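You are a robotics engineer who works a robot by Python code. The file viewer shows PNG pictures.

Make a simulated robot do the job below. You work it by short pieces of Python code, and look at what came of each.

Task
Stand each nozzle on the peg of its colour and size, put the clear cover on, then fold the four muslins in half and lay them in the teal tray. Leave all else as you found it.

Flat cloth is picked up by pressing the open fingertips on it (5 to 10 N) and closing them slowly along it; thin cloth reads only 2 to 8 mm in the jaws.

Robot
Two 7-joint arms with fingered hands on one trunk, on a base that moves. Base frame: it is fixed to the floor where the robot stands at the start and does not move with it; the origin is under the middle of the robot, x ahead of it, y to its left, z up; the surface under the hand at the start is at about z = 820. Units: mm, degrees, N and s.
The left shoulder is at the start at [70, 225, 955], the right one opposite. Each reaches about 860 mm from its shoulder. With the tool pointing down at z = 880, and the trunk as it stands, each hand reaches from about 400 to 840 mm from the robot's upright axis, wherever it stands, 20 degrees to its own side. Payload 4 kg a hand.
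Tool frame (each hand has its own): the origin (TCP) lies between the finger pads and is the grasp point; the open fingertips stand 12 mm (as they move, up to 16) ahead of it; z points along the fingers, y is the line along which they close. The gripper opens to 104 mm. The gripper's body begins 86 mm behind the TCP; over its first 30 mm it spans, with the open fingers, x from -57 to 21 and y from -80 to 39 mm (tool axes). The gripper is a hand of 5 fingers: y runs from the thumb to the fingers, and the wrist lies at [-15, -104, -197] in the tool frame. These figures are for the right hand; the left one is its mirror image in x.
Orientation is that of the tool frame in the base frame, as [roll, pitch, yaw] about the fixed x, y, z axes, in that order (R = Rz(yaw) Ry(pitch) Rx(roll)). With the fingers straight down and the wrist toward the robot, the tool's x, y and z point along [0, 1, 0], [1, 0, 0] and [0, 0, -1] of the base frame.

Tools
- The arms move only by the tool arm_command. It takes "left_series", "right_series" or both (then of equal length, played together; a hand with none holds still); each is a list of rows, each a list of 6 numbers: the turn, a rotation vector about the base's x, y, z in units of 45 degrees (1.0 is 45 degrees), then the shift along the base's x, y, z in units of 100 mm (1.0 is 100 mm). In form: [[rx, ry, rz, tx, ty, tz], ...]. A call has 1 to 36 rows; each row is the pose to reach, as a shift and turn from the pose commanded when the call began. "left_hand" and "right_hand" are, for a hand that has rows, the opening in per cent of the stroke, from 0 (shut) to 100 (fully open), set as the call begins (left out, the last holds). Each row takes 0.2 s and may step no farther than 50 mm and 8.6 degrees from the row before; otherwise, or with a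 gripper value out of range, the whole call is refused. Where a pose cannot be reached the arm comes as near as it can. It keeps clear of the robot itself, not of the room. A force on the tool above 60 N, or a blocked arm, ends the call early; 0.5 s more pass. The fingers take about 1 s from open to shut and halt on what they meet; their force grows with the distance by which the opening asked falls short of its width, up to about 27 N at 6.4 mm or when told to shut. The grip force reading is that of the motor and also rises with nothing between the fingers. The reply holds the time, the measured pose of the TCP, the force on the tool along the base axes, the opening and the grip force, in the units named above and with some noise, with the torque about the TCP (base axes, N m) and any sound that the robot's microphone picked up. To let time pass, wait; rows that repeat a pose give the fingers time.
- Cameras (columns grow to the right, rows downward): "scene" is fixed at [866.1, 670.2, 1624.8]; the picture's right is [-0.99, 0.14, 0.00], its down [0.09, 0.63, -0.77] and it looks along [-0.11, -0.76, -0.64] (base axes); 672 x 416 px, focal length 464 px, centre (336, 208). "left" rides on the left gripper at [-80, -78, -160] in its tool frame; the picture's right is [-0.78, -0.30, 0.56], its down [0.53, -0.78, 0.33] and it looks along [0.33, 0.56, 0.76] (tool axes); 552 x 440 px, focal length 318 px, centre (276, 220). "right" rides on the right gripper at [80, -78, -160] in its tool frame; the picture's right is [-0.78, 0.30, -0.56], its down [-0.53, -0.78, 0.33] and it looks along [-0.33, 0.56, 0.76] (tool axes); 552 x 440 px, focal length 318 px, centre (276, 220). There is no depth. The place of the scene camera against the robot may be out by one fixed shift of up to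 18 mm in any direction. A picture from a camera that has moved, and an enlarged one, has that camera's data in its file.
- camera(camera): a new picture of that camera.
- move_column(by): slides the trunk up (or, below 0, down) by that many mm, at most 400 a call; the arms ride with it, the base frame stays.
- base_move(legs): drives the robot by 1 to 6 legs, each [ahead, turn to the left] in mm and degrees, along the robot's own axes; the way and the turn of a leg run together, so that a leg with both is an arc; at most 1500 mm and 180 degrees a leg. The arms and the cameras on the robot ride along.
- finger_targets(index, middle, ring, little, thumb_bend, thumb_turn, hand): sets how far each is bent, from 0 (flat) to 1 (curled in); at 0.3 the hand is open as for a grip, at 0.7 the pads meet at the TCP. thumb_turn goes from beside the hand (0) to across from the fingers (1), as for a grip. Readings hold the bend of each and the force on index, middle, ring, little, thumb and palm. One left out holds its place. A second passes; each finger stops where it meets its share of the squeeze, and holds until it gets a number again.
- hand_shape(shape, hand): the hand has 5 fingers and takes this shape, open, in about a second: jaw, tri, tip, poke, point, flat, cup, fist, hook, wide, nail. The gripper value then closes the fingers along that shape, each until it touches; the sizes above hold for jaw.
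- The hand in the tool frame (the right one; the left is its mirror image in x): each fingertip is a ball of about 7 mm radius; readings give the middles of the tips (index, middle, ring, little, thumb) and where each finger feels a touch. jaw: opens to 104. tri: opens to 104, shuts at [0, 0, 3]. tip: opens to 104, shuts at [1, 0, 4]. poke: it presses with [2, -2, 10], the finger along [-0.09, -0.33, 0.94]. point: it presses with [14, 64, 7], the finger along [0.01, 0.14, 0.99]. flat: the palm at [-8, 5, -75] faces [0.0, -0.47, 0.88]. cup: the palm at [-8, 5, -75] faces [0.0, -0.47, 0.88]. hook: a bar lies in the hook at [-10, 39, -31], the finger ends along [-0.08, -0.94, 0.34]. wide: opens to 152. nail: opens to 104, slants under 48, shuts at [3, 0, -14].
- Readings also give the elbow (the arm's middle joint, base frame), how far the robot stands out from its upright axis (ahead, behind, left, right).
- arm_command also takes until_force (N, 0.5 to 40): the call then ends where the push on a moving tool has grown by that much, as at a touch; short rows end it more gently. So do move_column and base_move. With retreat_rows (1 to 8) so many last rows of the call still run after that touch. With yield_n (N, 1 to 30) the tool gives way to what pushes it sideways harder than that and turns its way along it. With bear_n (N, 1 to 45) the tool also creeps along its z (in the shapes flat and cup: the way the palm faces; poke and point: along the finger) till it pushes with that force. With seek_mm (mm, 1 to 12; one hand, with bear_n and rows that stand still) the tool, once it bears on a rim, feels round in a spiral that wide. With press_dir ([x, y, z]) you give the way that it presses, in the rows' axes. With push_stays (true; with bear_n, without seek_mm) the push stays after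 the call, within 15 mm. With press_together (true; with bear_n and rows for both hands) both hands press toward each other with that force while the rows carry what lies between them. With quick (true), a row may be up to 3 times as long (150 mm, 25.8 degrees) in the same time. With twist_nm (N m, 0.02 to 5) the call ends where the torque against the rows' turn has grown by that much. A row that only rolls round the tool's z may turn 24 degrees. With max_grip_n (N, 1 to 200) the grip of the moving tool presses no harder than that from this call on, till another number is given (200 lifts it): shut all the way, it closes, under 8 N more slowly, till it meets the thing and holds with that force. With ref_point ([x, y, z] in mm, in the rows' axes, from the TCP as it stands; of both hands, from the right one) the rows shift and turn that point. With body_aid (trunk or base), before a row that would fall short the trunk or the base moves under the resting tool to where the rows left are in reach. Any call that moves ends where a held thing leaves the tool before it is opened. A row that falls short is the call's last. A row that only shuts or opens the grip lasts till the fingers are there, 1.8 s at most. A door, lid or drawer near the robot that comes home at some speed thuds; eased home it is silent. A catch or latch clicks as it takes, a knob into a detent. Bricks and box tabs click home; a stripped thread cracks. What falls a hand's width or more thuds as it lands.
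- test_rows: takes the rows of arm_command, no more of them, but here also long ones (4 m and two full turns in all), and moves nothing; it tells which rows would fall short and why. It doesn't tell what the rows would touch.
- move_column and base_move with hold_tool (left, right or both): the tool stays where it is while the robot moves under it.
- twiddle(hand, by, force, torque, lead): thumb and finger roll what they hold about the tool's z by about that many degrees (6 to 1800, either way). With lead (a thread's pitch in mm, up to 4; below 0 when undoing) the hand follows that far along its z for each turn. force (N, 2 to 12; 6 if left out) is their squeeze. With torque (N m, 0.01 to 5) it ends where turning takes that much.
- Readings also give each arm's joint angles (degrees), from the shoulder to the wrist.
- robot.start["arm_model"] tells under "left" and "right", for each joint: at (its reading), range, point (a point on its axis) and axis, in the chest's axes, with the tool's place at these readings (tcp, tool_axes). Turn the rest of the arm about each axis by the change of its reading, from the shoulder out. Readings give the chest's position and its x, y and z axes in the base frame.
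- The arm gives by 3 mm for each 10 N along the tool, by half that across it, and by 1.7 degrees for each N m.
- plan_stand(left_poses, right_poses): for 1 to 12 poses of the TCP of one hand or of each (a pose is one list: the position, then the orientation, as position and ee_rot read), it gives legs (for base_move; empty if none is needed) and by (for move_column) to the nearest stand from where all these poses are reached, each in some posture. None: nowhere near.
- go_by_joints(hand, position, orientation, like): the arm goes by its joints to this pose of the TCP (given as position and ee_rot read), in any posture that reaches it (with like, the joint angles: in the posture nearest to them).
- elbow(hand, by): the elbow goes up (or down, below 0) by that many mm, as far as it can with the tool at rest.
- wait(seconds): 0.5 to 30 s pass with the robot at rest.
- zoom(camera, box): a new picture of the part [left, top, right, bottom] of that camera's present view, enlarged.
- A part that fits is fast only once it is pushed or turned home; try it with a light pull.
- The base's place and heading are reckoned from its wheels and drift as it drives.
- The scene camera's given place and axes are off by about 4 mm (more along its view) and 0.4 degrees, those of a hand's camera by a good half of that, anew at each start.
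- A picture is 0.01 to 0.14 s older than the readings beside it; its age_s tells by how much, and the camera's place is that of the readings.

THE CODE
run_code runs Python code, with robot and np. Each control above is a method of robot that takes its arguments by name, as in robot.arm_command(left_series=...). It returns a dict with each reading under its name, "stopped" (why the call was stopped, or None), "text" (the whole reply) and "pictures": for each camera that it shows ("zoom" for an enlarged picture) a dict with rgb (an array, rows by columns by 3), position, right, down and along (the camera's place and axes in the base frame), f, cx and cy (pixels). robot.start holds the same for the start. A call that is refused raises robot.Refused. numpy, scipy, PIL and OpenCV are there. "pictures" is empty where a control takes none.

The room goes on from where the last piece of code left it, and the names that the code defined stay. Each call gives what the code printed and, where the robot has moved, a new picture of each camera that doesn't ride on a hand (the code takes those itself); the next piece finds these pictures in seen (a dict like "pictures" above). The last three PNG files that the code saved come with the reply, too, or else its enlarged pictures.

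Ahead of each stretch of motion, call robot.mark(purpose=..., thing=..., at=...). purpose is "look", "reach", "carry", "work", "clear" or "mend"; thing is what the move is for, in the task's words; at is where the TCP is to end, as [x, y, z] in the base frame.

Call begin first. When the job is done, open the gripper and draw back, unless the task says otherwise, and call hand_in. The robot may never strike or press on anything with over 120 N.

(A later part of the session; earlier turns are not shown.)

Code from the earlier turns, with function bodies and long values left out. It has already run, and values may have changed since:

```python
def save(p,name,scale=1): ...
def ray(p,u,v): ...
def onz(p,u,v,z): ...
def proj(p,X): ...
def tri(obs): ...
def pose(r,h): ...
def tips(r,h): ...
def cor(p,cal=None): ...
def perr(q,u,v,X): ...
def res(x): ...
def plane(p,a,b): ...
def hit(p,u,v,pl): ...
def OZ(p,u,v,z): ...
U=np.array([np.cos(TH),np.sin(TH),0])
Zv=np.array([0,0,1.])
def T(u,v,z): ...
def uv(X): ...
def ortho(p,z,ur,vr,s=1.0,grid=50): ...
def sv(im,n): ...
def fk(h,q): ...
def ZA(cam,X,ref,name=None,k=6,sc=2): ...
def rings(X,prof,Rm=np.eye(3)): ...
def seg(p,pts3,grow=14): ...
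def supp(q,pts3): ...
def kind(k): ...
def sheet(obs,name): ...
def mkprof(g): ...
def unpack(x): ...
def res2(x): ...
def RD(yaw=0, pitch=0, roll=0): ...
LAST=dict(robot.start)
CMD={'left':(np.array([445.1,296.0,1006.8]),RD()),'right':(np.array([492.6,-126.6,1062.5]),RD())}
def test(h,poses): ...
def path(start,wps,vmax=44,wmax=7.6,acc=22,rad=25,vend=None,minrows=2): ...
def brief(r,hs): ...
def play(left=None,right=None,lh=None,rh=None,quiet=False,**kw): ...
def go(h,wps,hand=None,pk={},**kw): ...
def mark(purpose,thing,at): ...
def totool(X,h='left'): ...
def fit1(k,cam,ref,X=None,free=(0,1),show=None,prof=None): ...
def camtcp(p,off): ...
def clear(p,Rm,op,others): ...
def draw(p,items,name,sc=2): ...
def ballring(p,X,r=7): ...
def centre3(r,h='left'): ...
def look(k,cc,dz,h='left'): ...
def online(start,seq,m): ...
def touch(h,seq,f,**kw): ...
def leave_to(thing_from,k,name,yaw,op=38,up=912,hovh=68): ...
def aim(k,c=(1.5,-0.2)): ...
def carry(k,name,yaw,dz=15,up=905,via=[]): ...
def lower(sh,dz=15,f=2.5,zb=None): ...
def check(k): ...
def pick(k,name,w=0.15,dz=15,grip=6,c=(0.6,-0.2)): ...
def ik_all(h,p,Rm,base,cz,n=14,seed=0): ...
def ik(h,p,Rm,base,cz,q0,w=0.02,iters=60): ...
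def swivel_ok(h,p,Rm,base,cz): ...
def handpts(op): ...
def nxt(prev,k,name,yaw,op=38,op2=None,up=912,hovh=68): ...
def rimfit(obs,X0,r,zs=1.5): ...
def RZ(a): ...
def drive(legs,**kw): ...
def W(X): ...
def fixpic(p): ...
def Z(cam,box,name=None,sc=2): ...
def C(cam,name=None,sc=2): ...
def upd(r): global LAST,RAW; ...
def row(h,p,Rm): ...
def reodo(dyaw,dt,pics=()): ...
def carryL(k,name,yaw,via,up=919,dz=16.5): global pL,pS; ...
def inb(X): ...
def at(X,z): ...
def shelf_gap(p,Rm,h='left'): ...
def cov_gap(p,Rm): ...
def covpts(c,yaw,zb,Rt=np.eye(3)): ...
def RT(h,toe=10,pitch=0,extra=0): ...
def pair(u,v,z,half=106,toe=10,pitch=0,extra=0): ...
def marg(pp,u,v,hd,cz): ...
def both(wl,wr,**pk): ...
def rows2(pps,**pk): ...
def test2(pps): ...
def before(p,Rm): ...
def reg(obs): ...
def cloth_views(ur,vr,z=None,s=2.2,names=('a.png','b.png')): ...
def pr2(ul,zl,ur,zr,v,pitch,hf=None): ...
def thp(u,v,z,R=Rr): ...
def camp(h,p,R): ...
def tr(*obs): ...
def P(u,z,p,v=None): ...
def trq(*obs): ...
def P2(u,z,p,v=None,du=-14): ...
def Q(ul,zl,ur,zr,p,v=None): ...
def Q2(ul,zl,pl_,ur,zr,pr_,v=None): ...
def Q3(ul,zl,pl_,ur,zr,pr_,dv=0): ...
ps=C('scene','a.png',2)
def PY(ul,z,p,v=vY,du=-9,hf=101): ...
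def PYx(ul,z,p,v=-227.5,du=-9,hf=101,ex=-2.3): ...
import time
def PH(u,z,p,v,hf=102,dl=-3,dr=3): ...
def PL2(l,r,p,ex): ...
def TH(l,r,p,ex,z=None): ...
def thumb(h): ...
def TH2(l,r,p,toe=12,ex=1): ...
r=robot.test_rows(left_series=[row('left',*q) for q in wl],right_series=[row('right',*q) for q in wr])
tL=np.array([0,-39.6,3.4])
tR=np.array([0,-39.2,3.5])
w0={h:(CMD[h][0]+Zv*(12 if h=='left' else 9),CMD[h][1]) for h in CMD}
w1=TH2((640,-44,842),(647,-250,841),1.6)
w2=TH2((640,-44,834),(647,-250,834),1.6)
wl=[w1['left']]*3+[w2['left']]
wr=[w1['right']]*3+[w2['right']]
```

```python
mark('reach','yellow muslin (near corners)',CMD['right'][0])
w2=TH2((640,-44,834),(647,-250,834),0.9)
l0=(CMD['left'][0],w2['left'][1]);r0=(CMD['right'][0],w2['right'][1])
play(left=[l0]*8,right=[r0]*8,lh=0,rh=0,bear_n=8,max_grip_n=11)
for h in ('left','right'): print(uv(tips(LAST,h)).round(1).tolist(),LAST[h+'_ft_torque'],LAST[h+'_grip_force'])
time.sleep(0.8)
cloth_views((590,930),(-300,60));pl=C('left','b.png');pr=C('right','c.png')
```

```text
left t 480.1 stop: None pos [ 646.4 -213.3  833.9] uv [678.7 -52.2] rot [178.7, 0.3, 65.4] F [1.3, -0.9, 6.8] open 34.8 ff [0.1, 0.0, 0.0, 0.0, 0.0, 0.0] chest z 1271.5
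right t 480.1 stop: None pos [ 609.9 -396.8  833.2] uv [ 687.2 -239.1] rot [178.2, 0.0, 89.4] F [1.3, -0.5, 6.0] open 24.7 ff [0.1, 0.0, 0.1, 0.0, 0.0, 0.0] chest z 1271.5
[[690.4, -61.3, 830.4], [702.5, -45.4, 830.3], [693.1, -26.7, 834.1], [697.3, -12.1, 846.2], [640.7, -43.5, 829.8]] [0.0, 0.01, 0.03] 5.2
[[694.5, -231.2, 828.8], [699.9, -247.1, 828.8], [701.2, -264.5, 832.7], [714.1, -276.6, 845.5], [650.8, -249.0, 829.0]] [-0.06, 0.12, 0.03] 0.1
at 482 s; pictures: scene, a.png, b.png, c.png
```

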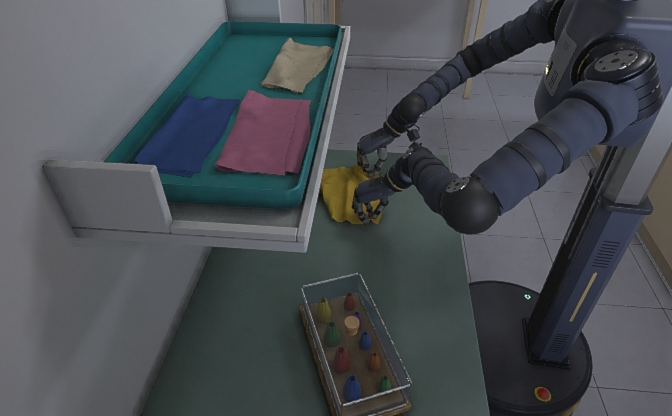

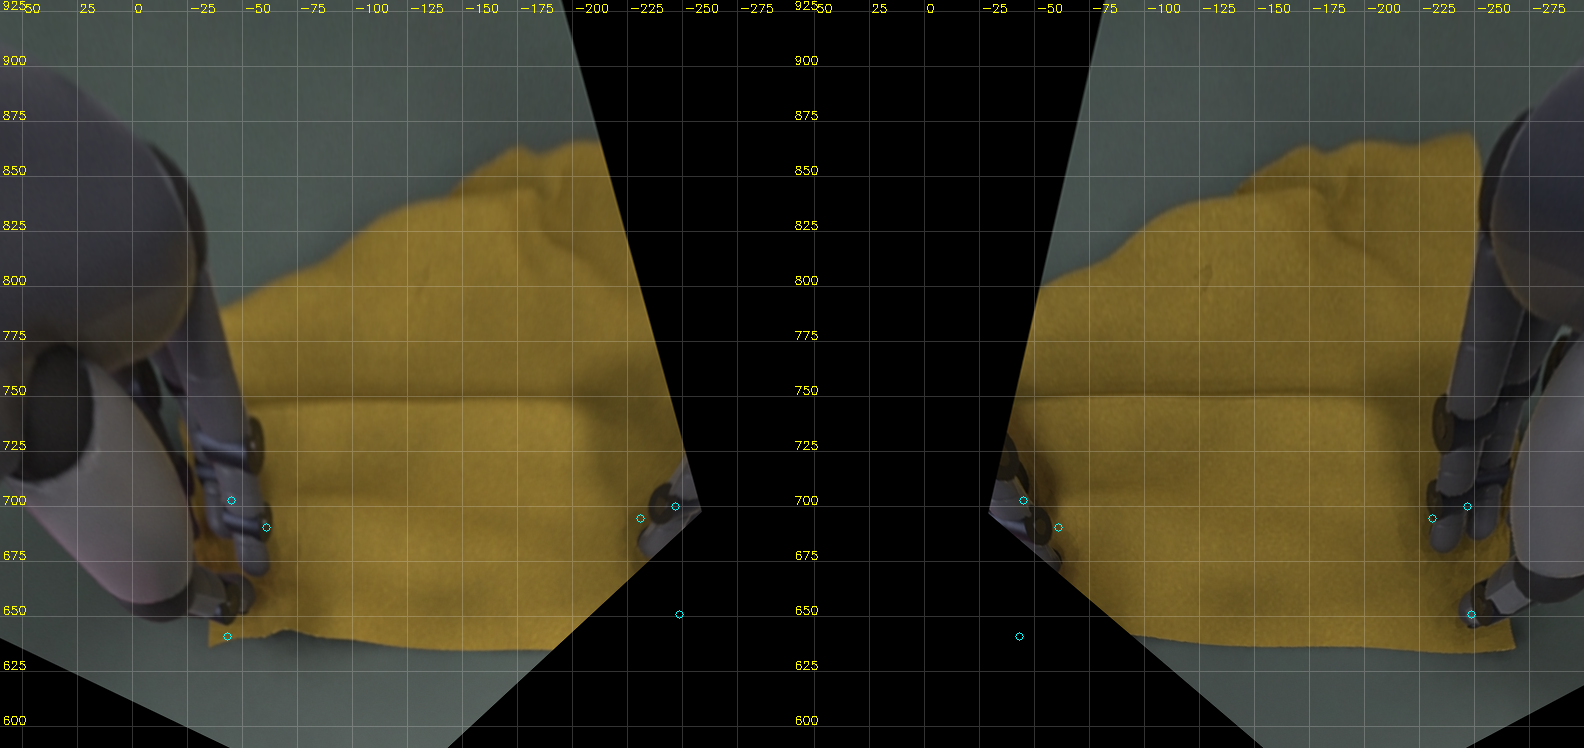

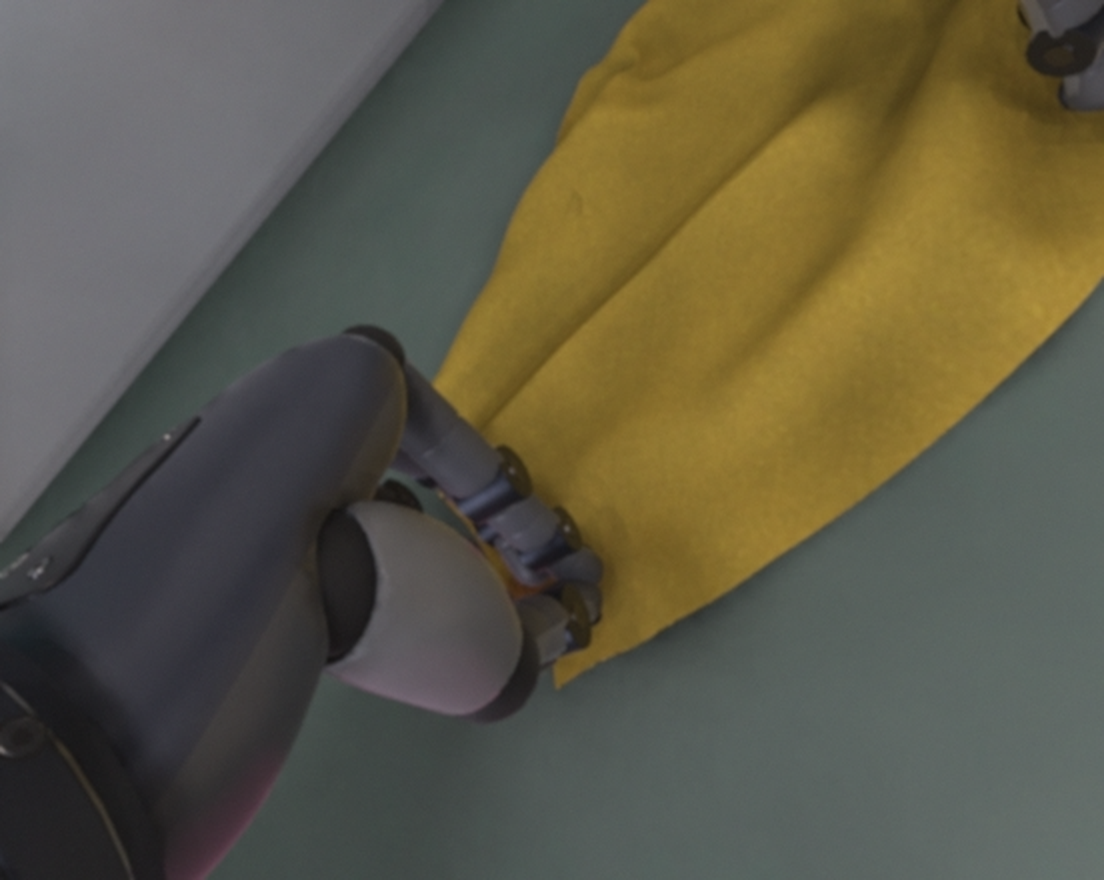

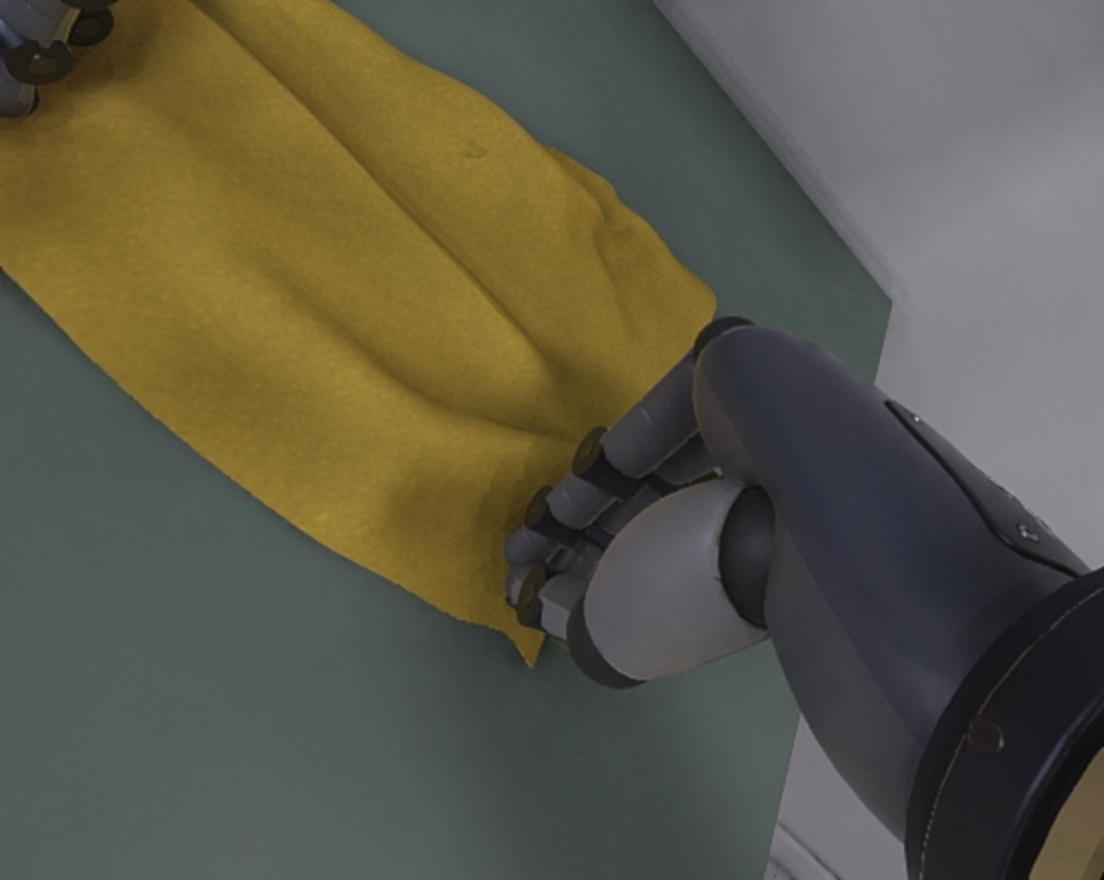

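```python
w0={h:(CMD[h][0]+Zv*14,CMD[h][1]) for h in CMD}
wl,wr=rows2([w0],vmax=12,acc=10,vend=6)
mark('mend','yellow muslin (near corners)',wr[-1][0])
play(left=wl,right=wr,max_grip_n=200)
tL=np.array([0,-44.6,3.2]);tR=np.array([0,-44.4,3.2])
w1=TH2((648,-46,846),(655,-248,846),1.0)
play(left=[w1['left']]*3,right=[w1['right']]*3,lh=70,rh=70)
for h in ('left','right'): print(uv(tips(LAST,h)).round(1).tolist(),LAST[h+'_fingertips'])
cloth_views((590,930),(-300,60));pl=C('left','b.png');pr=C('right','c.png')
```

```text
!! off by left [-0.7  1.2 -5.3]
!! off by right [-2.1 -0.1 -5.4]
left t 483.3 stop: None pos [ 645.7 -212.1  842.6] uv [677.7 -51.2] rot [178.8, 0.0, 65.5] F [-0.7, 0.8, -0.1] open 0.0 ff [0.1, 0.0, 0.1, 0.0, 0.0, 0.0] chest z 1271.2
right t 483.3 stop: None pos [ 607.8 -396.9  841.8] uv [ 685.2 -239.7] rot [178.4, 0.0, 89.4] F [0.4, 0.4, -0.2] open 0.0 ff [0.0, 0.0, 0.0, 0.1, 0.0, 0.1] chest z 1271.2
!! off by left [ 0.6 -1.3 -6.5]
!! off by right [-3.1 -2.6 -5.3]
left t 484.4 stop: None pos [ 659.1 -219.9  843.5] uv [692.6 -55.6] rot [179.2, -0.7, 65.1] F [-0.1, -0.5, 0.2] open 71.1 ff [0.0, 0.0, 0.1, 0.0, 0.1, 0.0] chest z 1271.3
right t 484.4 stop: None pos [ 617.8 -400.9  844.7] uv [ 695.8 -241.2] rot [179.3, 0.4, 89.0] F [-0.2, -1.1, -0.2] open 71.4 ff [0.0, 0.0, 0.0, 0.0, 0.0, 0.0] chest z 1271.3
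[[733.9, -68.9, 840.1], [737.0, -52.7, 840.6], [741.2, -36.9, 844.9], [743.6, -23.1, 858.1], [649.3, -47.0, 840.4]] [[-5.2, 43.0, 3.9], [11.3, 43.0, 3.6], [27.7, 44.1, -0.4], [41.8, 44.0, -13.5], [0.1, -44.2, 2.5]]
[[736.2, -225.8, 841.2], [739.8, -243.0, 840.8], [744.8, -258.4, 845.1], [747.2, -271.9, 859.0], [652.2, -250.7, 841.4]] [[6.1, 42.7, 4.0], [-11.5, 42.4, 4.5], [-27.6, 43.9, 0.3], [-41.4, 43.4, -13.5], [0.5, -44.7, 2.8]]
at 484 s; pictures: scene, a.png, b.png, c.png
```

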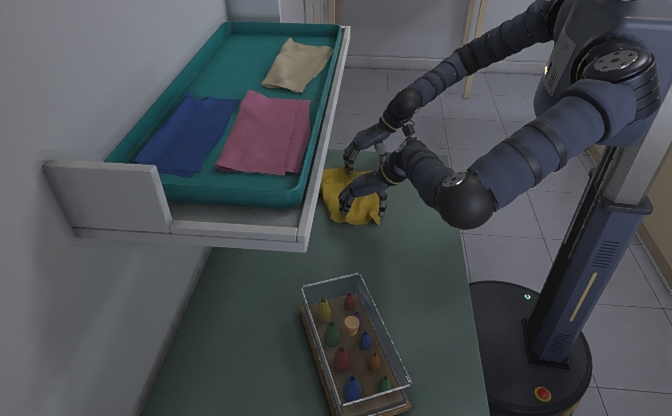

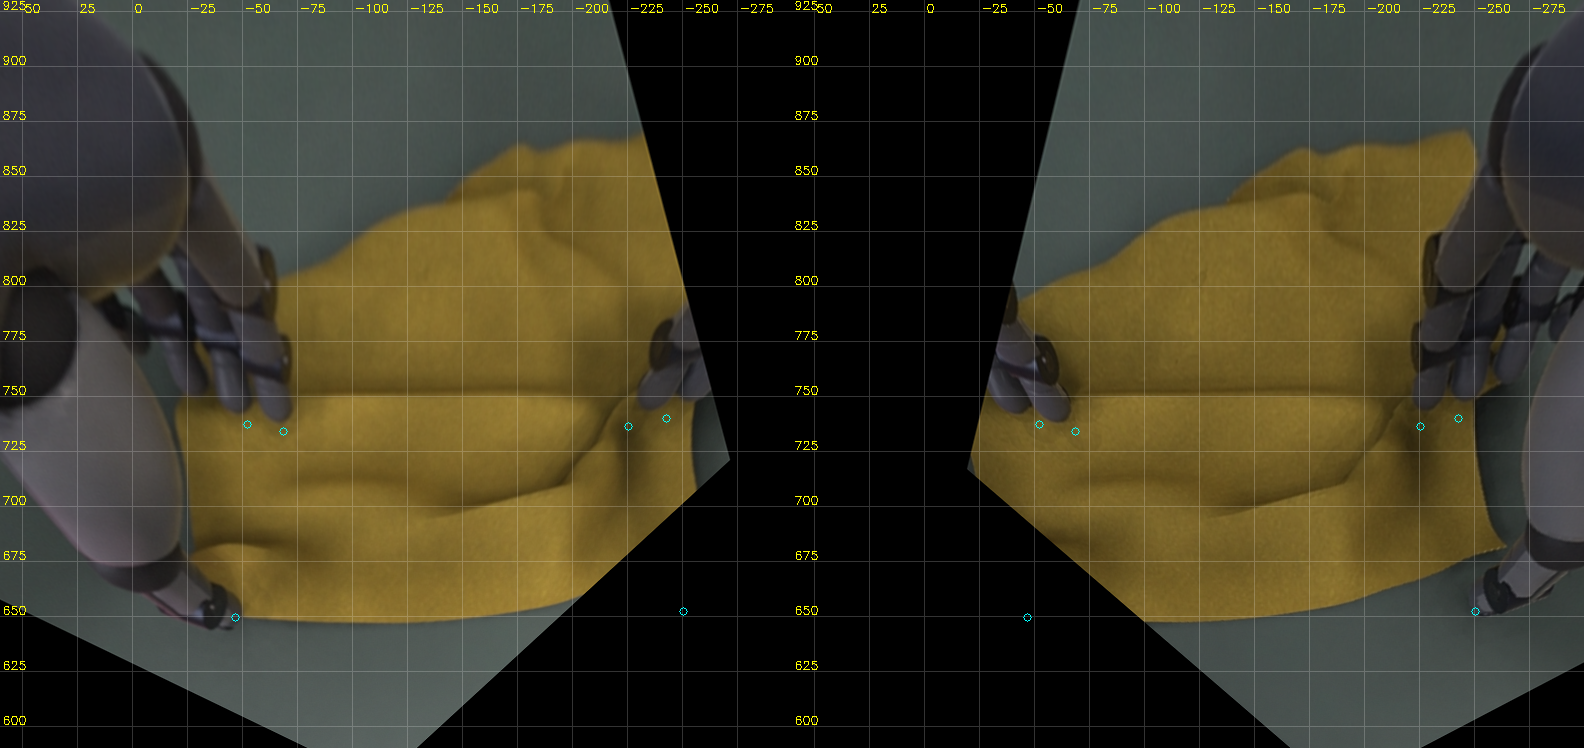

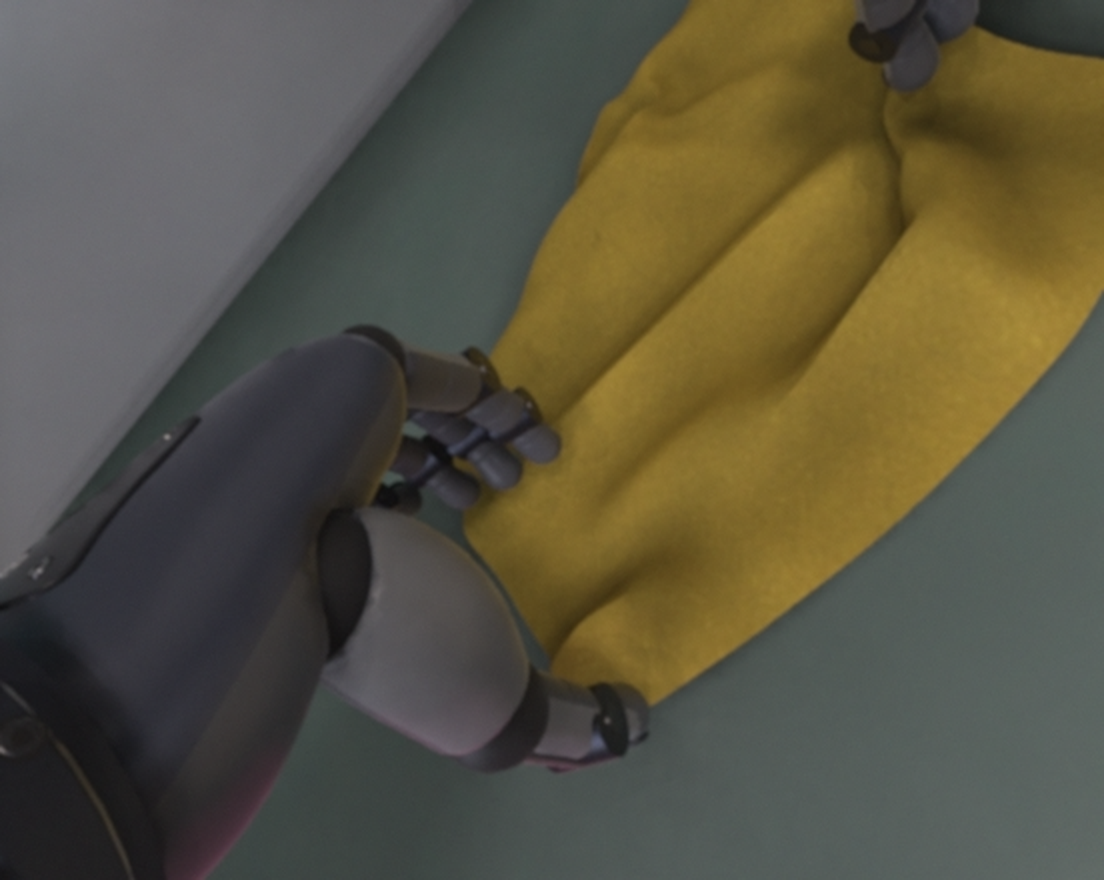

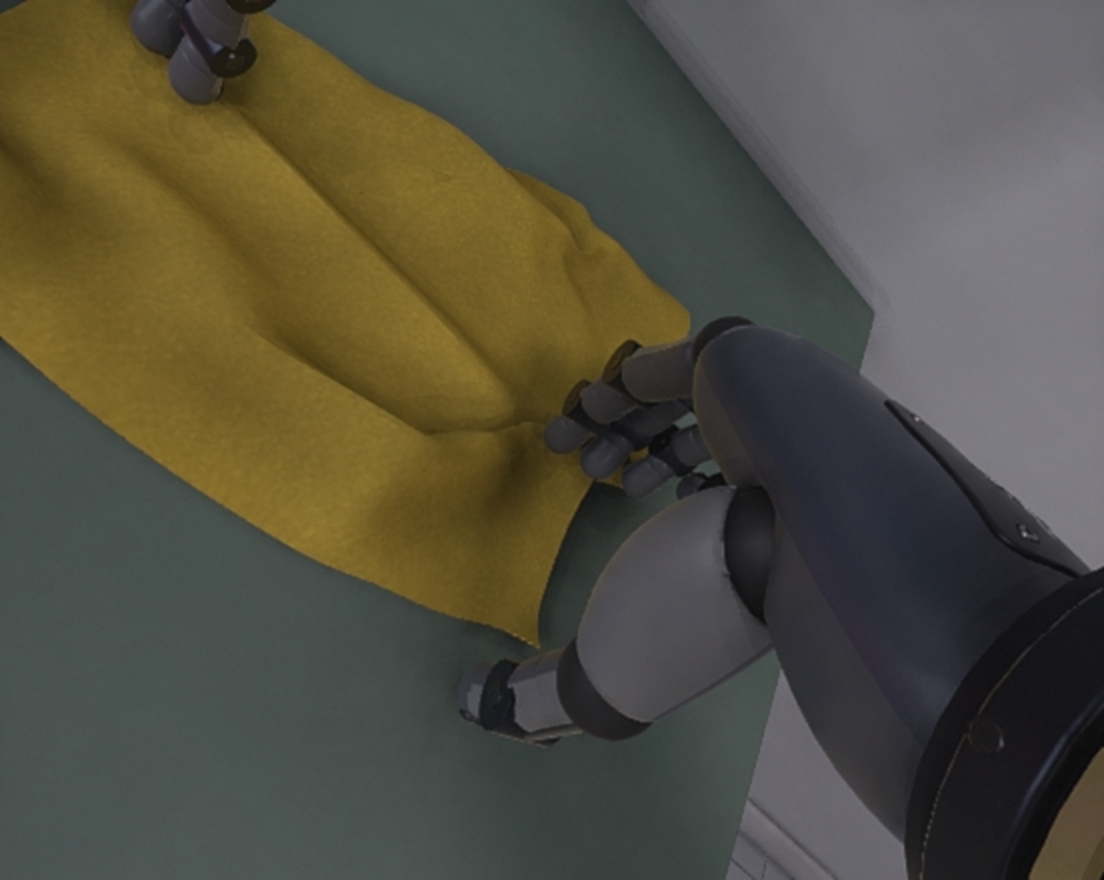

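```python
for h in CMD: CMD[h]=pose(LAST,h)
tL=np.array([0,-39.6,3.2]);tR=np.array([0,-39.4,3.2])
w1=TH2((655,-44,840),(688,-246,845),1.0);w2=TH2((657,-44,832.5),(690,-246,832.5),0.6)
Rr8=RT('right',12,9,1)
wl=[w1['left']]*2+[w2['left']]*2
wr=[(T(672,-248,846)-RT('right',12,5,1)@tR,RT('right',12,5,1)),(T(689,-246,843)-Rr8@tR,Rr8),(T(690,-246,835)-Rr8@tR,Rr8),(T(690,-246,832.5)-Rr8@tR,Rr8)]
mark('mend','yellow muslin (near corners)',wr[-1][0])
play(left=wl,right=wr,lh=60,rh=60)
play(left=[CMD['left']]*4,right=[CMD['right']]*4,bear_n=5)
for h in ('left','right'): print(uv(tips(LAST,h)).round(1).tolist(),LAST[h+'_ft_torque'])
b=thumb('right')
wr=path(CMD['right'],[(T(652,-252,b[2])-Rr8@tR,Rr8)],vmax=11,acc=7,vend=4)
play(right=wr,bear_n=4.5)
for h in ('left','right'): print(uv(tips(LAST,h)).round(1).tolist(),LAST[h+'_ft_torque'],LAST[h+'_ft_force'])
cloth_views((590,930),(-300,60));pl=C('left','b.png');pr=C('right','c.png')
```

```text
left t 485.5 stop: None pos [ 661.1 -215.5  836.2] uv [693.5 -50.9] rot [179.4, -0.1, 64.9] F [-0.4, 0.3, 0.7] open 62.1 ff [0.1, 0.0, 0.0, 0.0, 0.1, 0.1] chest z 1271.3
right t 485.5 stop: None pos [ 650.6 -403.3  842. ] uv [ 728.3 -235.7] rot [171.4, 1.8, 88.9] F [-0.1, -0.5, -0.2] open 61.4 ff [0.0, 0.1, 0.0, 0.0, 0.1, 0.1] chest z 1271.3
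left t 486.5 stop: None pos [ 663.2 -216.1  831.8] uv [695.7 -50.9] rot [179.4, -0.1, 65.1] F [0.2, 0.2, 5.3] open 61.9 ff [0.1, 0.0, 0.0, 0.1, 0.0, 0.1] chest z 1271.2
right t 486.5 stop: None pos [ 650.4 -401.2  838.9] uv [ 727.6 -233.7] rot [171.4, 1.8, 89.0] F [-0.1, 0.1, 4.5] open 61.1 ff [0.1, 0.1, 0.0, 0.0, 0.0, 0.0] chest z 1271.2
[[732.0, -63.0, 828.0], [734.7, -47.3, 827.4], [739.7, -30.5, 832.2], [742.8, -16.3, 843.8], [657.3, -43.6, 827.7]] [0.08, 0.11, 0.01]
[[763.4, -219.6, 840.5], [767.8, -235.9, 841.2], [771.0, -251.7, 846.0], [774.2, -265.3, 858.5], [690.0, -242.9, 829.3]] [-0.03, 0.2, -0.03]
right t 488.0 stop: None pos [ 616.2 -402.9  836.9] uv [ 694.8 -243.6] rot [171.0, 1.6, 89.0] F [5.0, -0.4, 7.8] open 58.7 ff [0.1, 0.0, 0.1, 0.0, 0.7, 0.0] chest z 1271.1
[[731.9, -63.2, 828.2], [734.7, -47.5, 827.5], [739.6, -30.7, 832.2], [742.8, -16.4, 843.8], [657.2, -43.7, 827.7]] [-0.01, 0.01, -0.01] [-0.2, 0.8, 6.7]
[[730.6, -229.5, 838.8], [735.0, -245.8, 839.4], [738.1, -261.6, 844.1], [741.3, -275.3, 856.6], [662.2, -250.9, 828.4]] [0.02, 0.24, -0.01] [5.0, -0.4, 7.8]
at 489 s; pictures: scene, a.png, b.png, c.png
```

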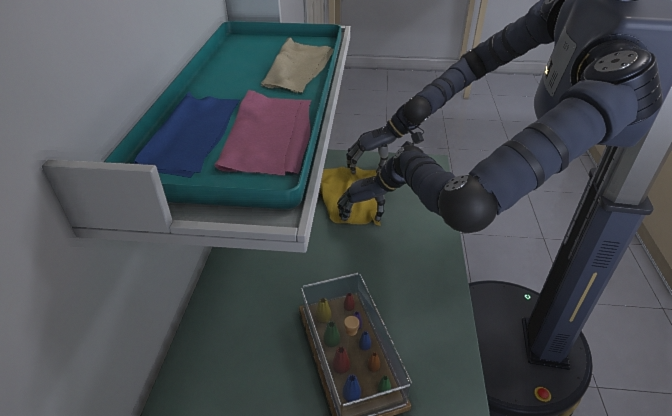

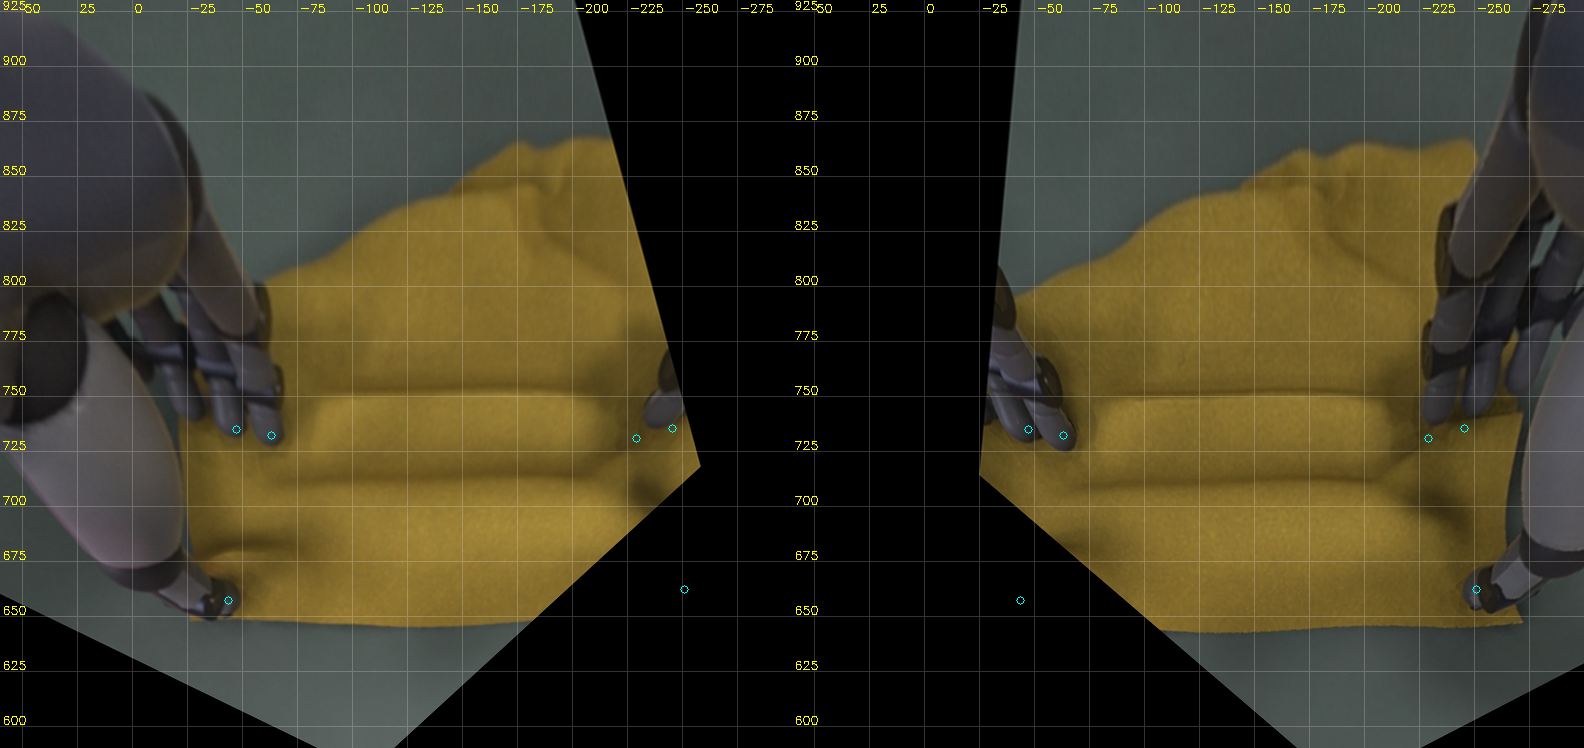

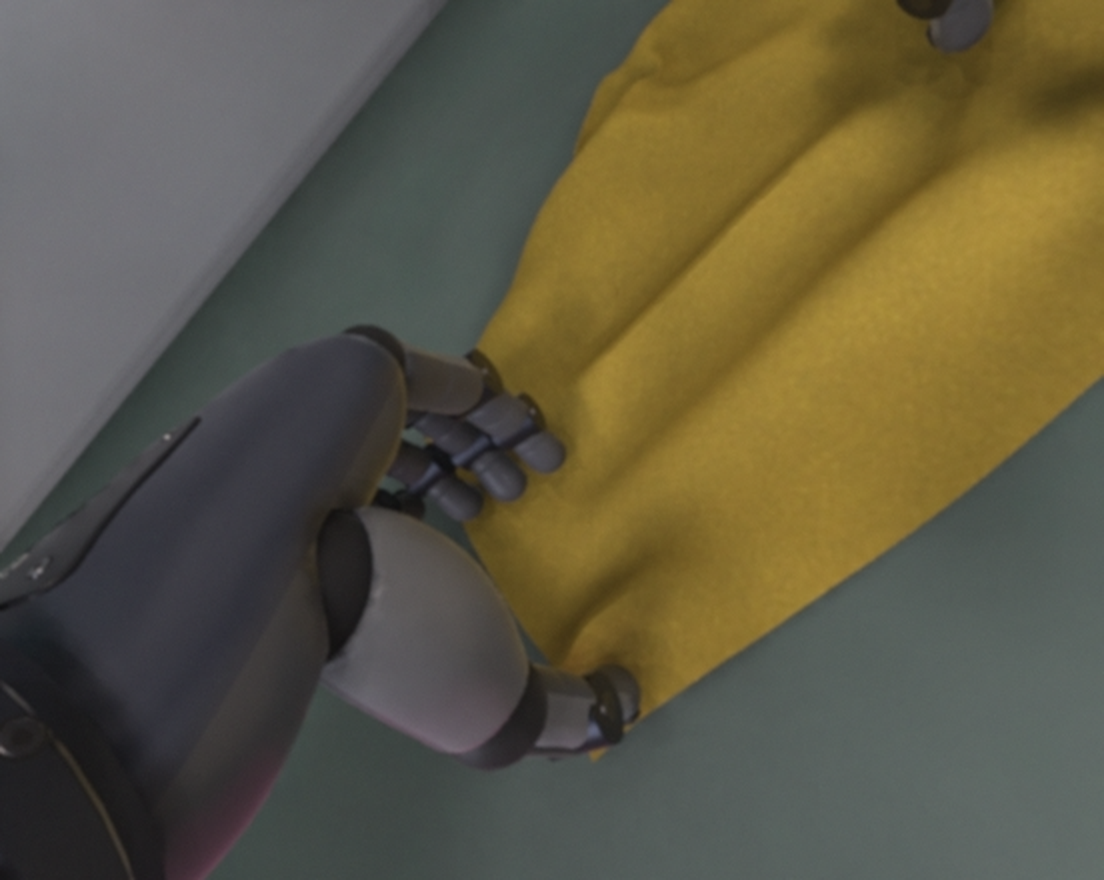

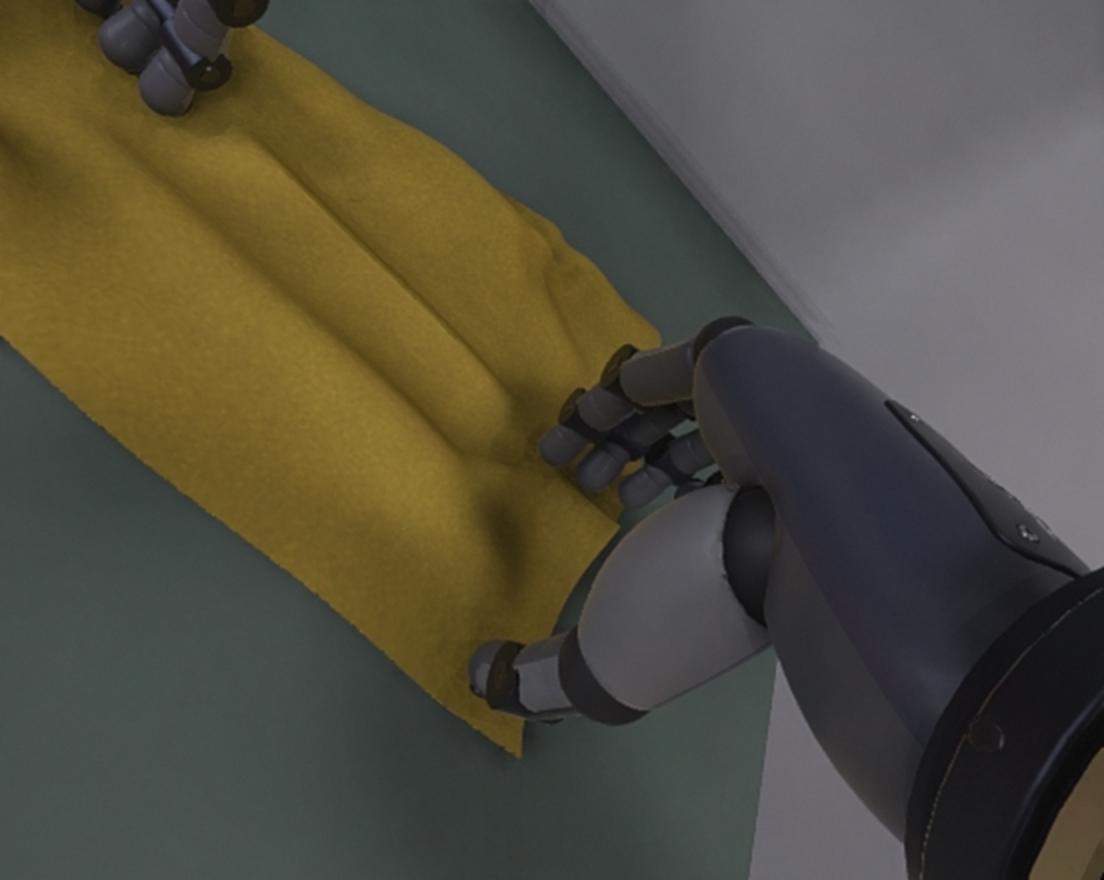

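```python
b=thumb('right');R05=RT('right',12,0.5,1)
wr=path(CMD['right'],[(T(647,-252,b[2])-Rr8@tR,Rr8),(T(645,-252,b[2])-R05@tR,R05)],vmax=14,wmax=3,acc=9,rad=3,vend=4)
mark('reach','yellow muslin (near corners)',wr[-1][0])
play(right=wr+[wr[-1]]*3,bear_n=6.5)
for h in ('left','right'): print(uv(tips(LAST,h)).round(1).tolist(),LAST[h+'_ft_torque'],LAST[h+'_ft_force'],LAST[h+'_bend'])
r=upd(robot.finger_targets(hand='left',thumb_bend=0.64))
for h in ('left','right'): print(uv(tips(LAST,h)).round(1).tolist(),LAST[h+'_ft_torque'],LAST[h+'_ft_force'],LAST[h+'_bend'])
cloth_views((590,930),(-300,60));pl=C('left','b.png');pr=C('right','c.png')
```

```text
right t 490.8 stop: None pos [ 600.3 -399.8  833.2] uv [ 678.6 -244.4] rot [179.8, 0.5, 89.2] F [-2.8, 0.2, 5.3] open 44.5 ff [0.0, 0.0, 0.1, 0.1, 0.1, 0.1] chest z 1271.0
[[729.4, -63.9, 828.2], [733.5, -48.0, 827.8], [736.6, -31.6, 832.1], [739.4, -18.1, 843.5], [652.8, -42.9, 828.4]] [-0.03, -0.1, 0.03] [-0.1, 0.9, 5.0] [0.47, 0.47, 0.47, 0.48, 0.43, 1.0]
[[701.5, -232.3, 829.4], [707.0, -249.1, 828.5], [706.1, -266.0, 833.3], [712.7, -280.2, 845.7], [645.1, -251.8, 829.9]] [-0.01, 0.27, 0.0] [-2.8, 0.2, 5.3] [0.56, 0.54, 0.59, 0.59, 0.51, 1.0]
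[[726.0, -64.1, 829.0], [730.4, -47.7, 828.8], [734.1, -31.3, 833.3], [739.1, -17.8, 846.0], [661.4, -46.5, 828.3]] [0.14, 0.35, -0.02] [-5.0, 3.6, 9.0] [0.46, 0.46, 0.46, 0.45, 0.59, 0.99]
[[699.6, -232.7, 827.9], [703.4, -250.1, 828.0], [703.3, -266.7, 832.0], [707.8, -280.8, 843.8], [643.3, -252.2, 828.2]] [0.02, 0.2, 0.03] [-0.9, -0.4, 5.2] [0.56, 0.56, 0.61, 0.61, 0.52, 1.0]
at 492 s; pictures: scene, a.png, b.png, c.png
```

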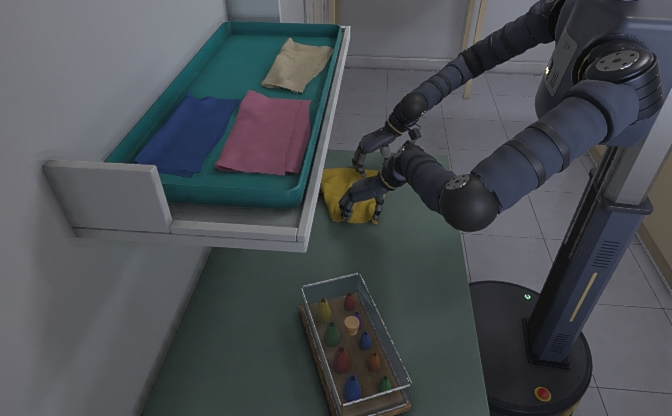

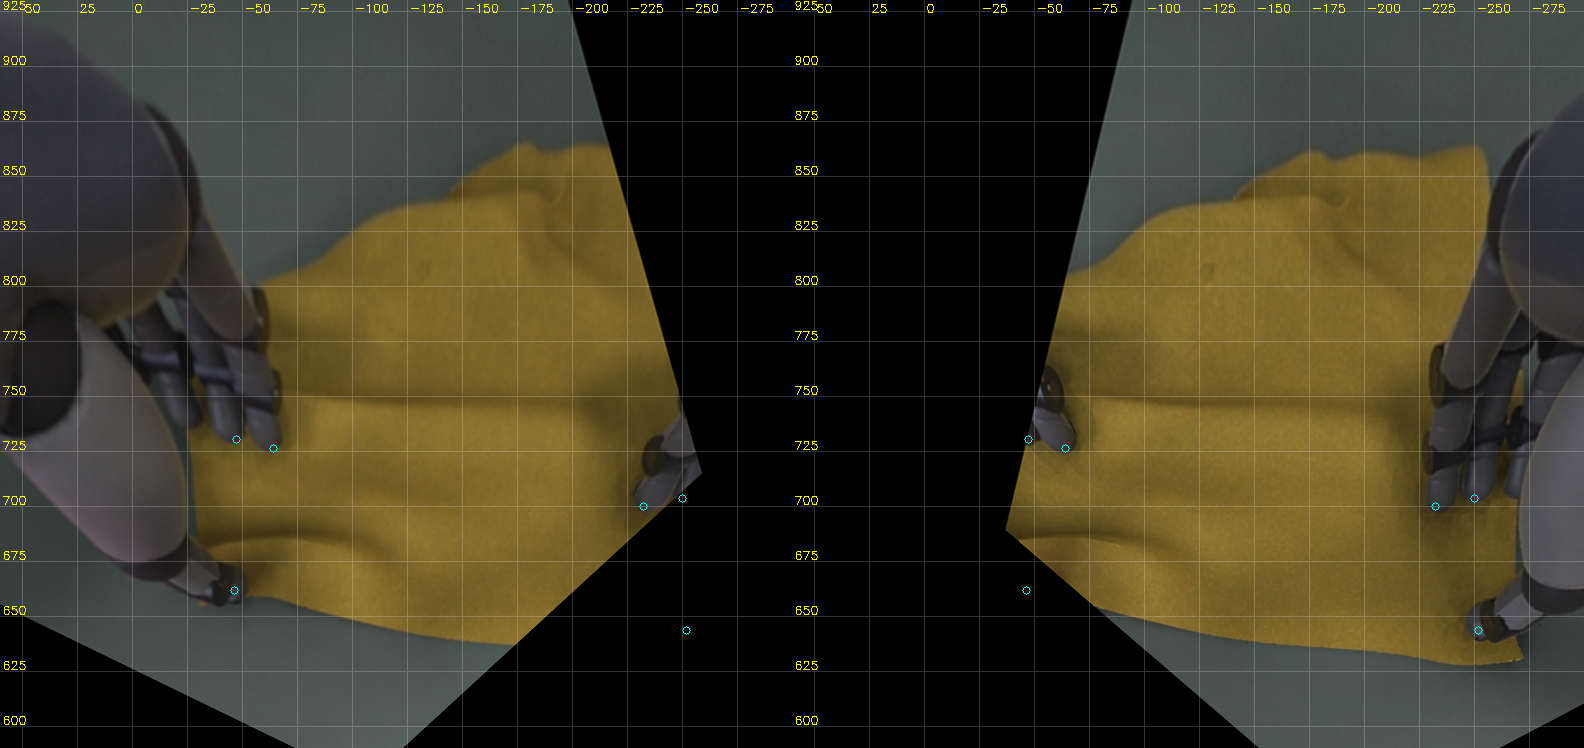

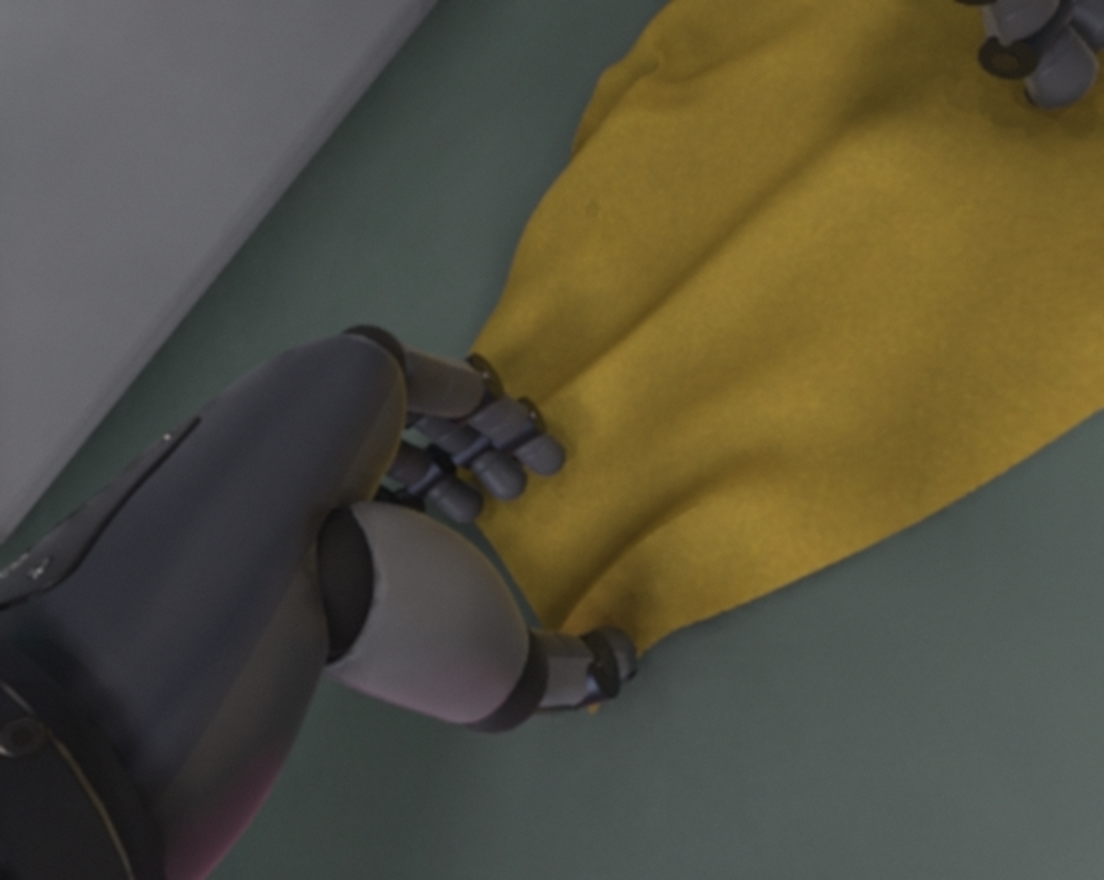

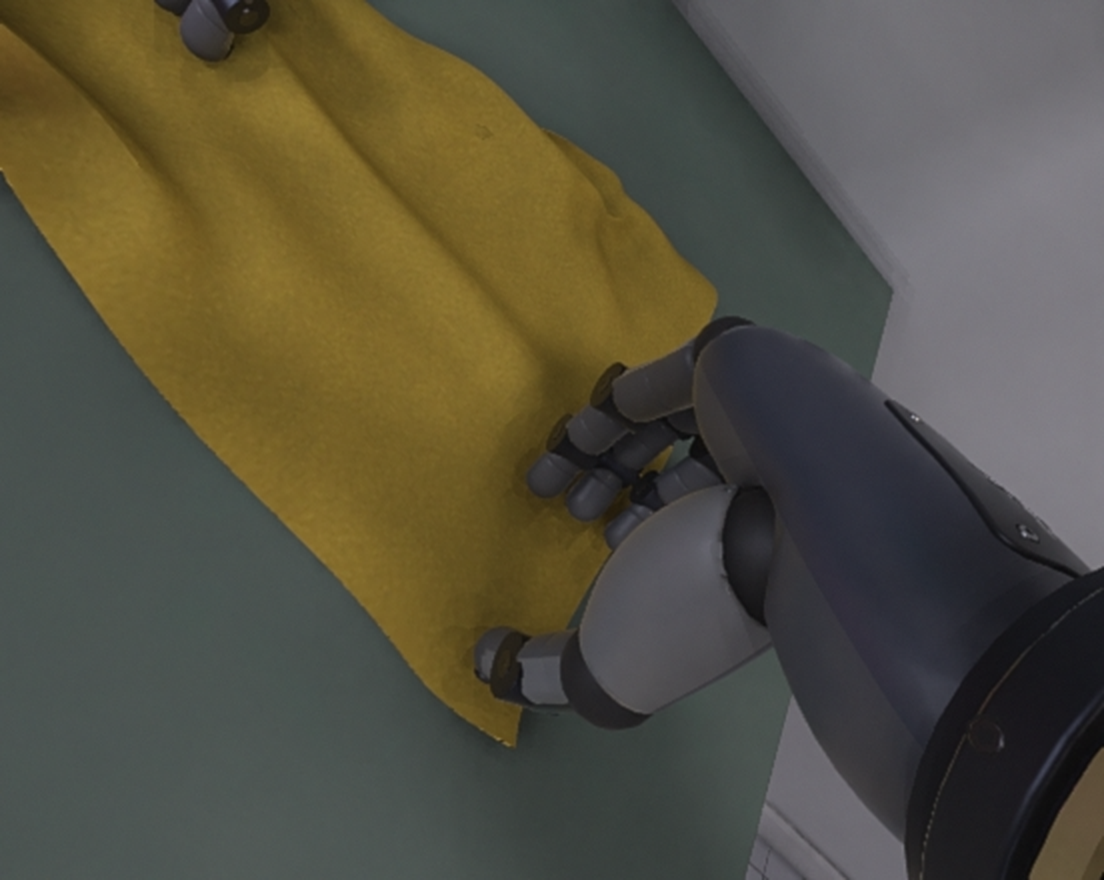

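```python
pm,Rm=pose(LAST,'left');print(uv(pm),LAST['left_ee_rot'],uv(CMD['left'][0]))
CMD['left']=(CMD['left'][0],CMD['left'][1])
Rn=RT('left',12,-0.4,1);p0=CMD['left'][0]
seq=[(p0-U*d,Rn) for d in (4,8,12,15,16,16,16,16)]
mark('reach','yellow muslin (left corner)',seq[-1][0])
play(left=seq,lh=0,bear_n=5,max_grip_n=12)
for h in ('left',): print(uv(tips(LAST,h)).round(1).tolist(),LAST[h+'_ft_torque'],LAST[h+'_ft_force'],LAST[h+'_bend'],LAST[h+'_grip_force'])
time.sleep(0.8)
cloth_views((590,930),(-300,60));pl=C('left','b.png');zs=ZA('scene',T(680,-45,835),ps,'c.png',k=10,sc=2)
```

```text
[690.4 -51.2 833.2] [180.0, 0.0, 64.9] [695.7 -50.9 831.8]
left t 493.9 stop: None pos [ 647.5 -211.8  831. ] uv [679.4 -50.5] rot [179.8, 0.0, 65.1] F [1.9, -0.6, 4.4] open 29.0 ff [0.1, 0.0, 0.0, 0.1, 0.0, 0.0] chest z 1271.5
[[695.4, -60.1, 827.9], [701.0, -43.5, 827.7], [695.2, -24.9, 830.2], [704.2, -11.2, 842.5], [661.1, -47.4, 829.1]] [0.0, -0.14, -0.01] [1.9, -0.6, 4.4] [0.62, 0.6, 0.67, 0.64, 0.59, 1.0] 0.0
at 494 s; pictures: scene, a.png, b.png, c.png
```

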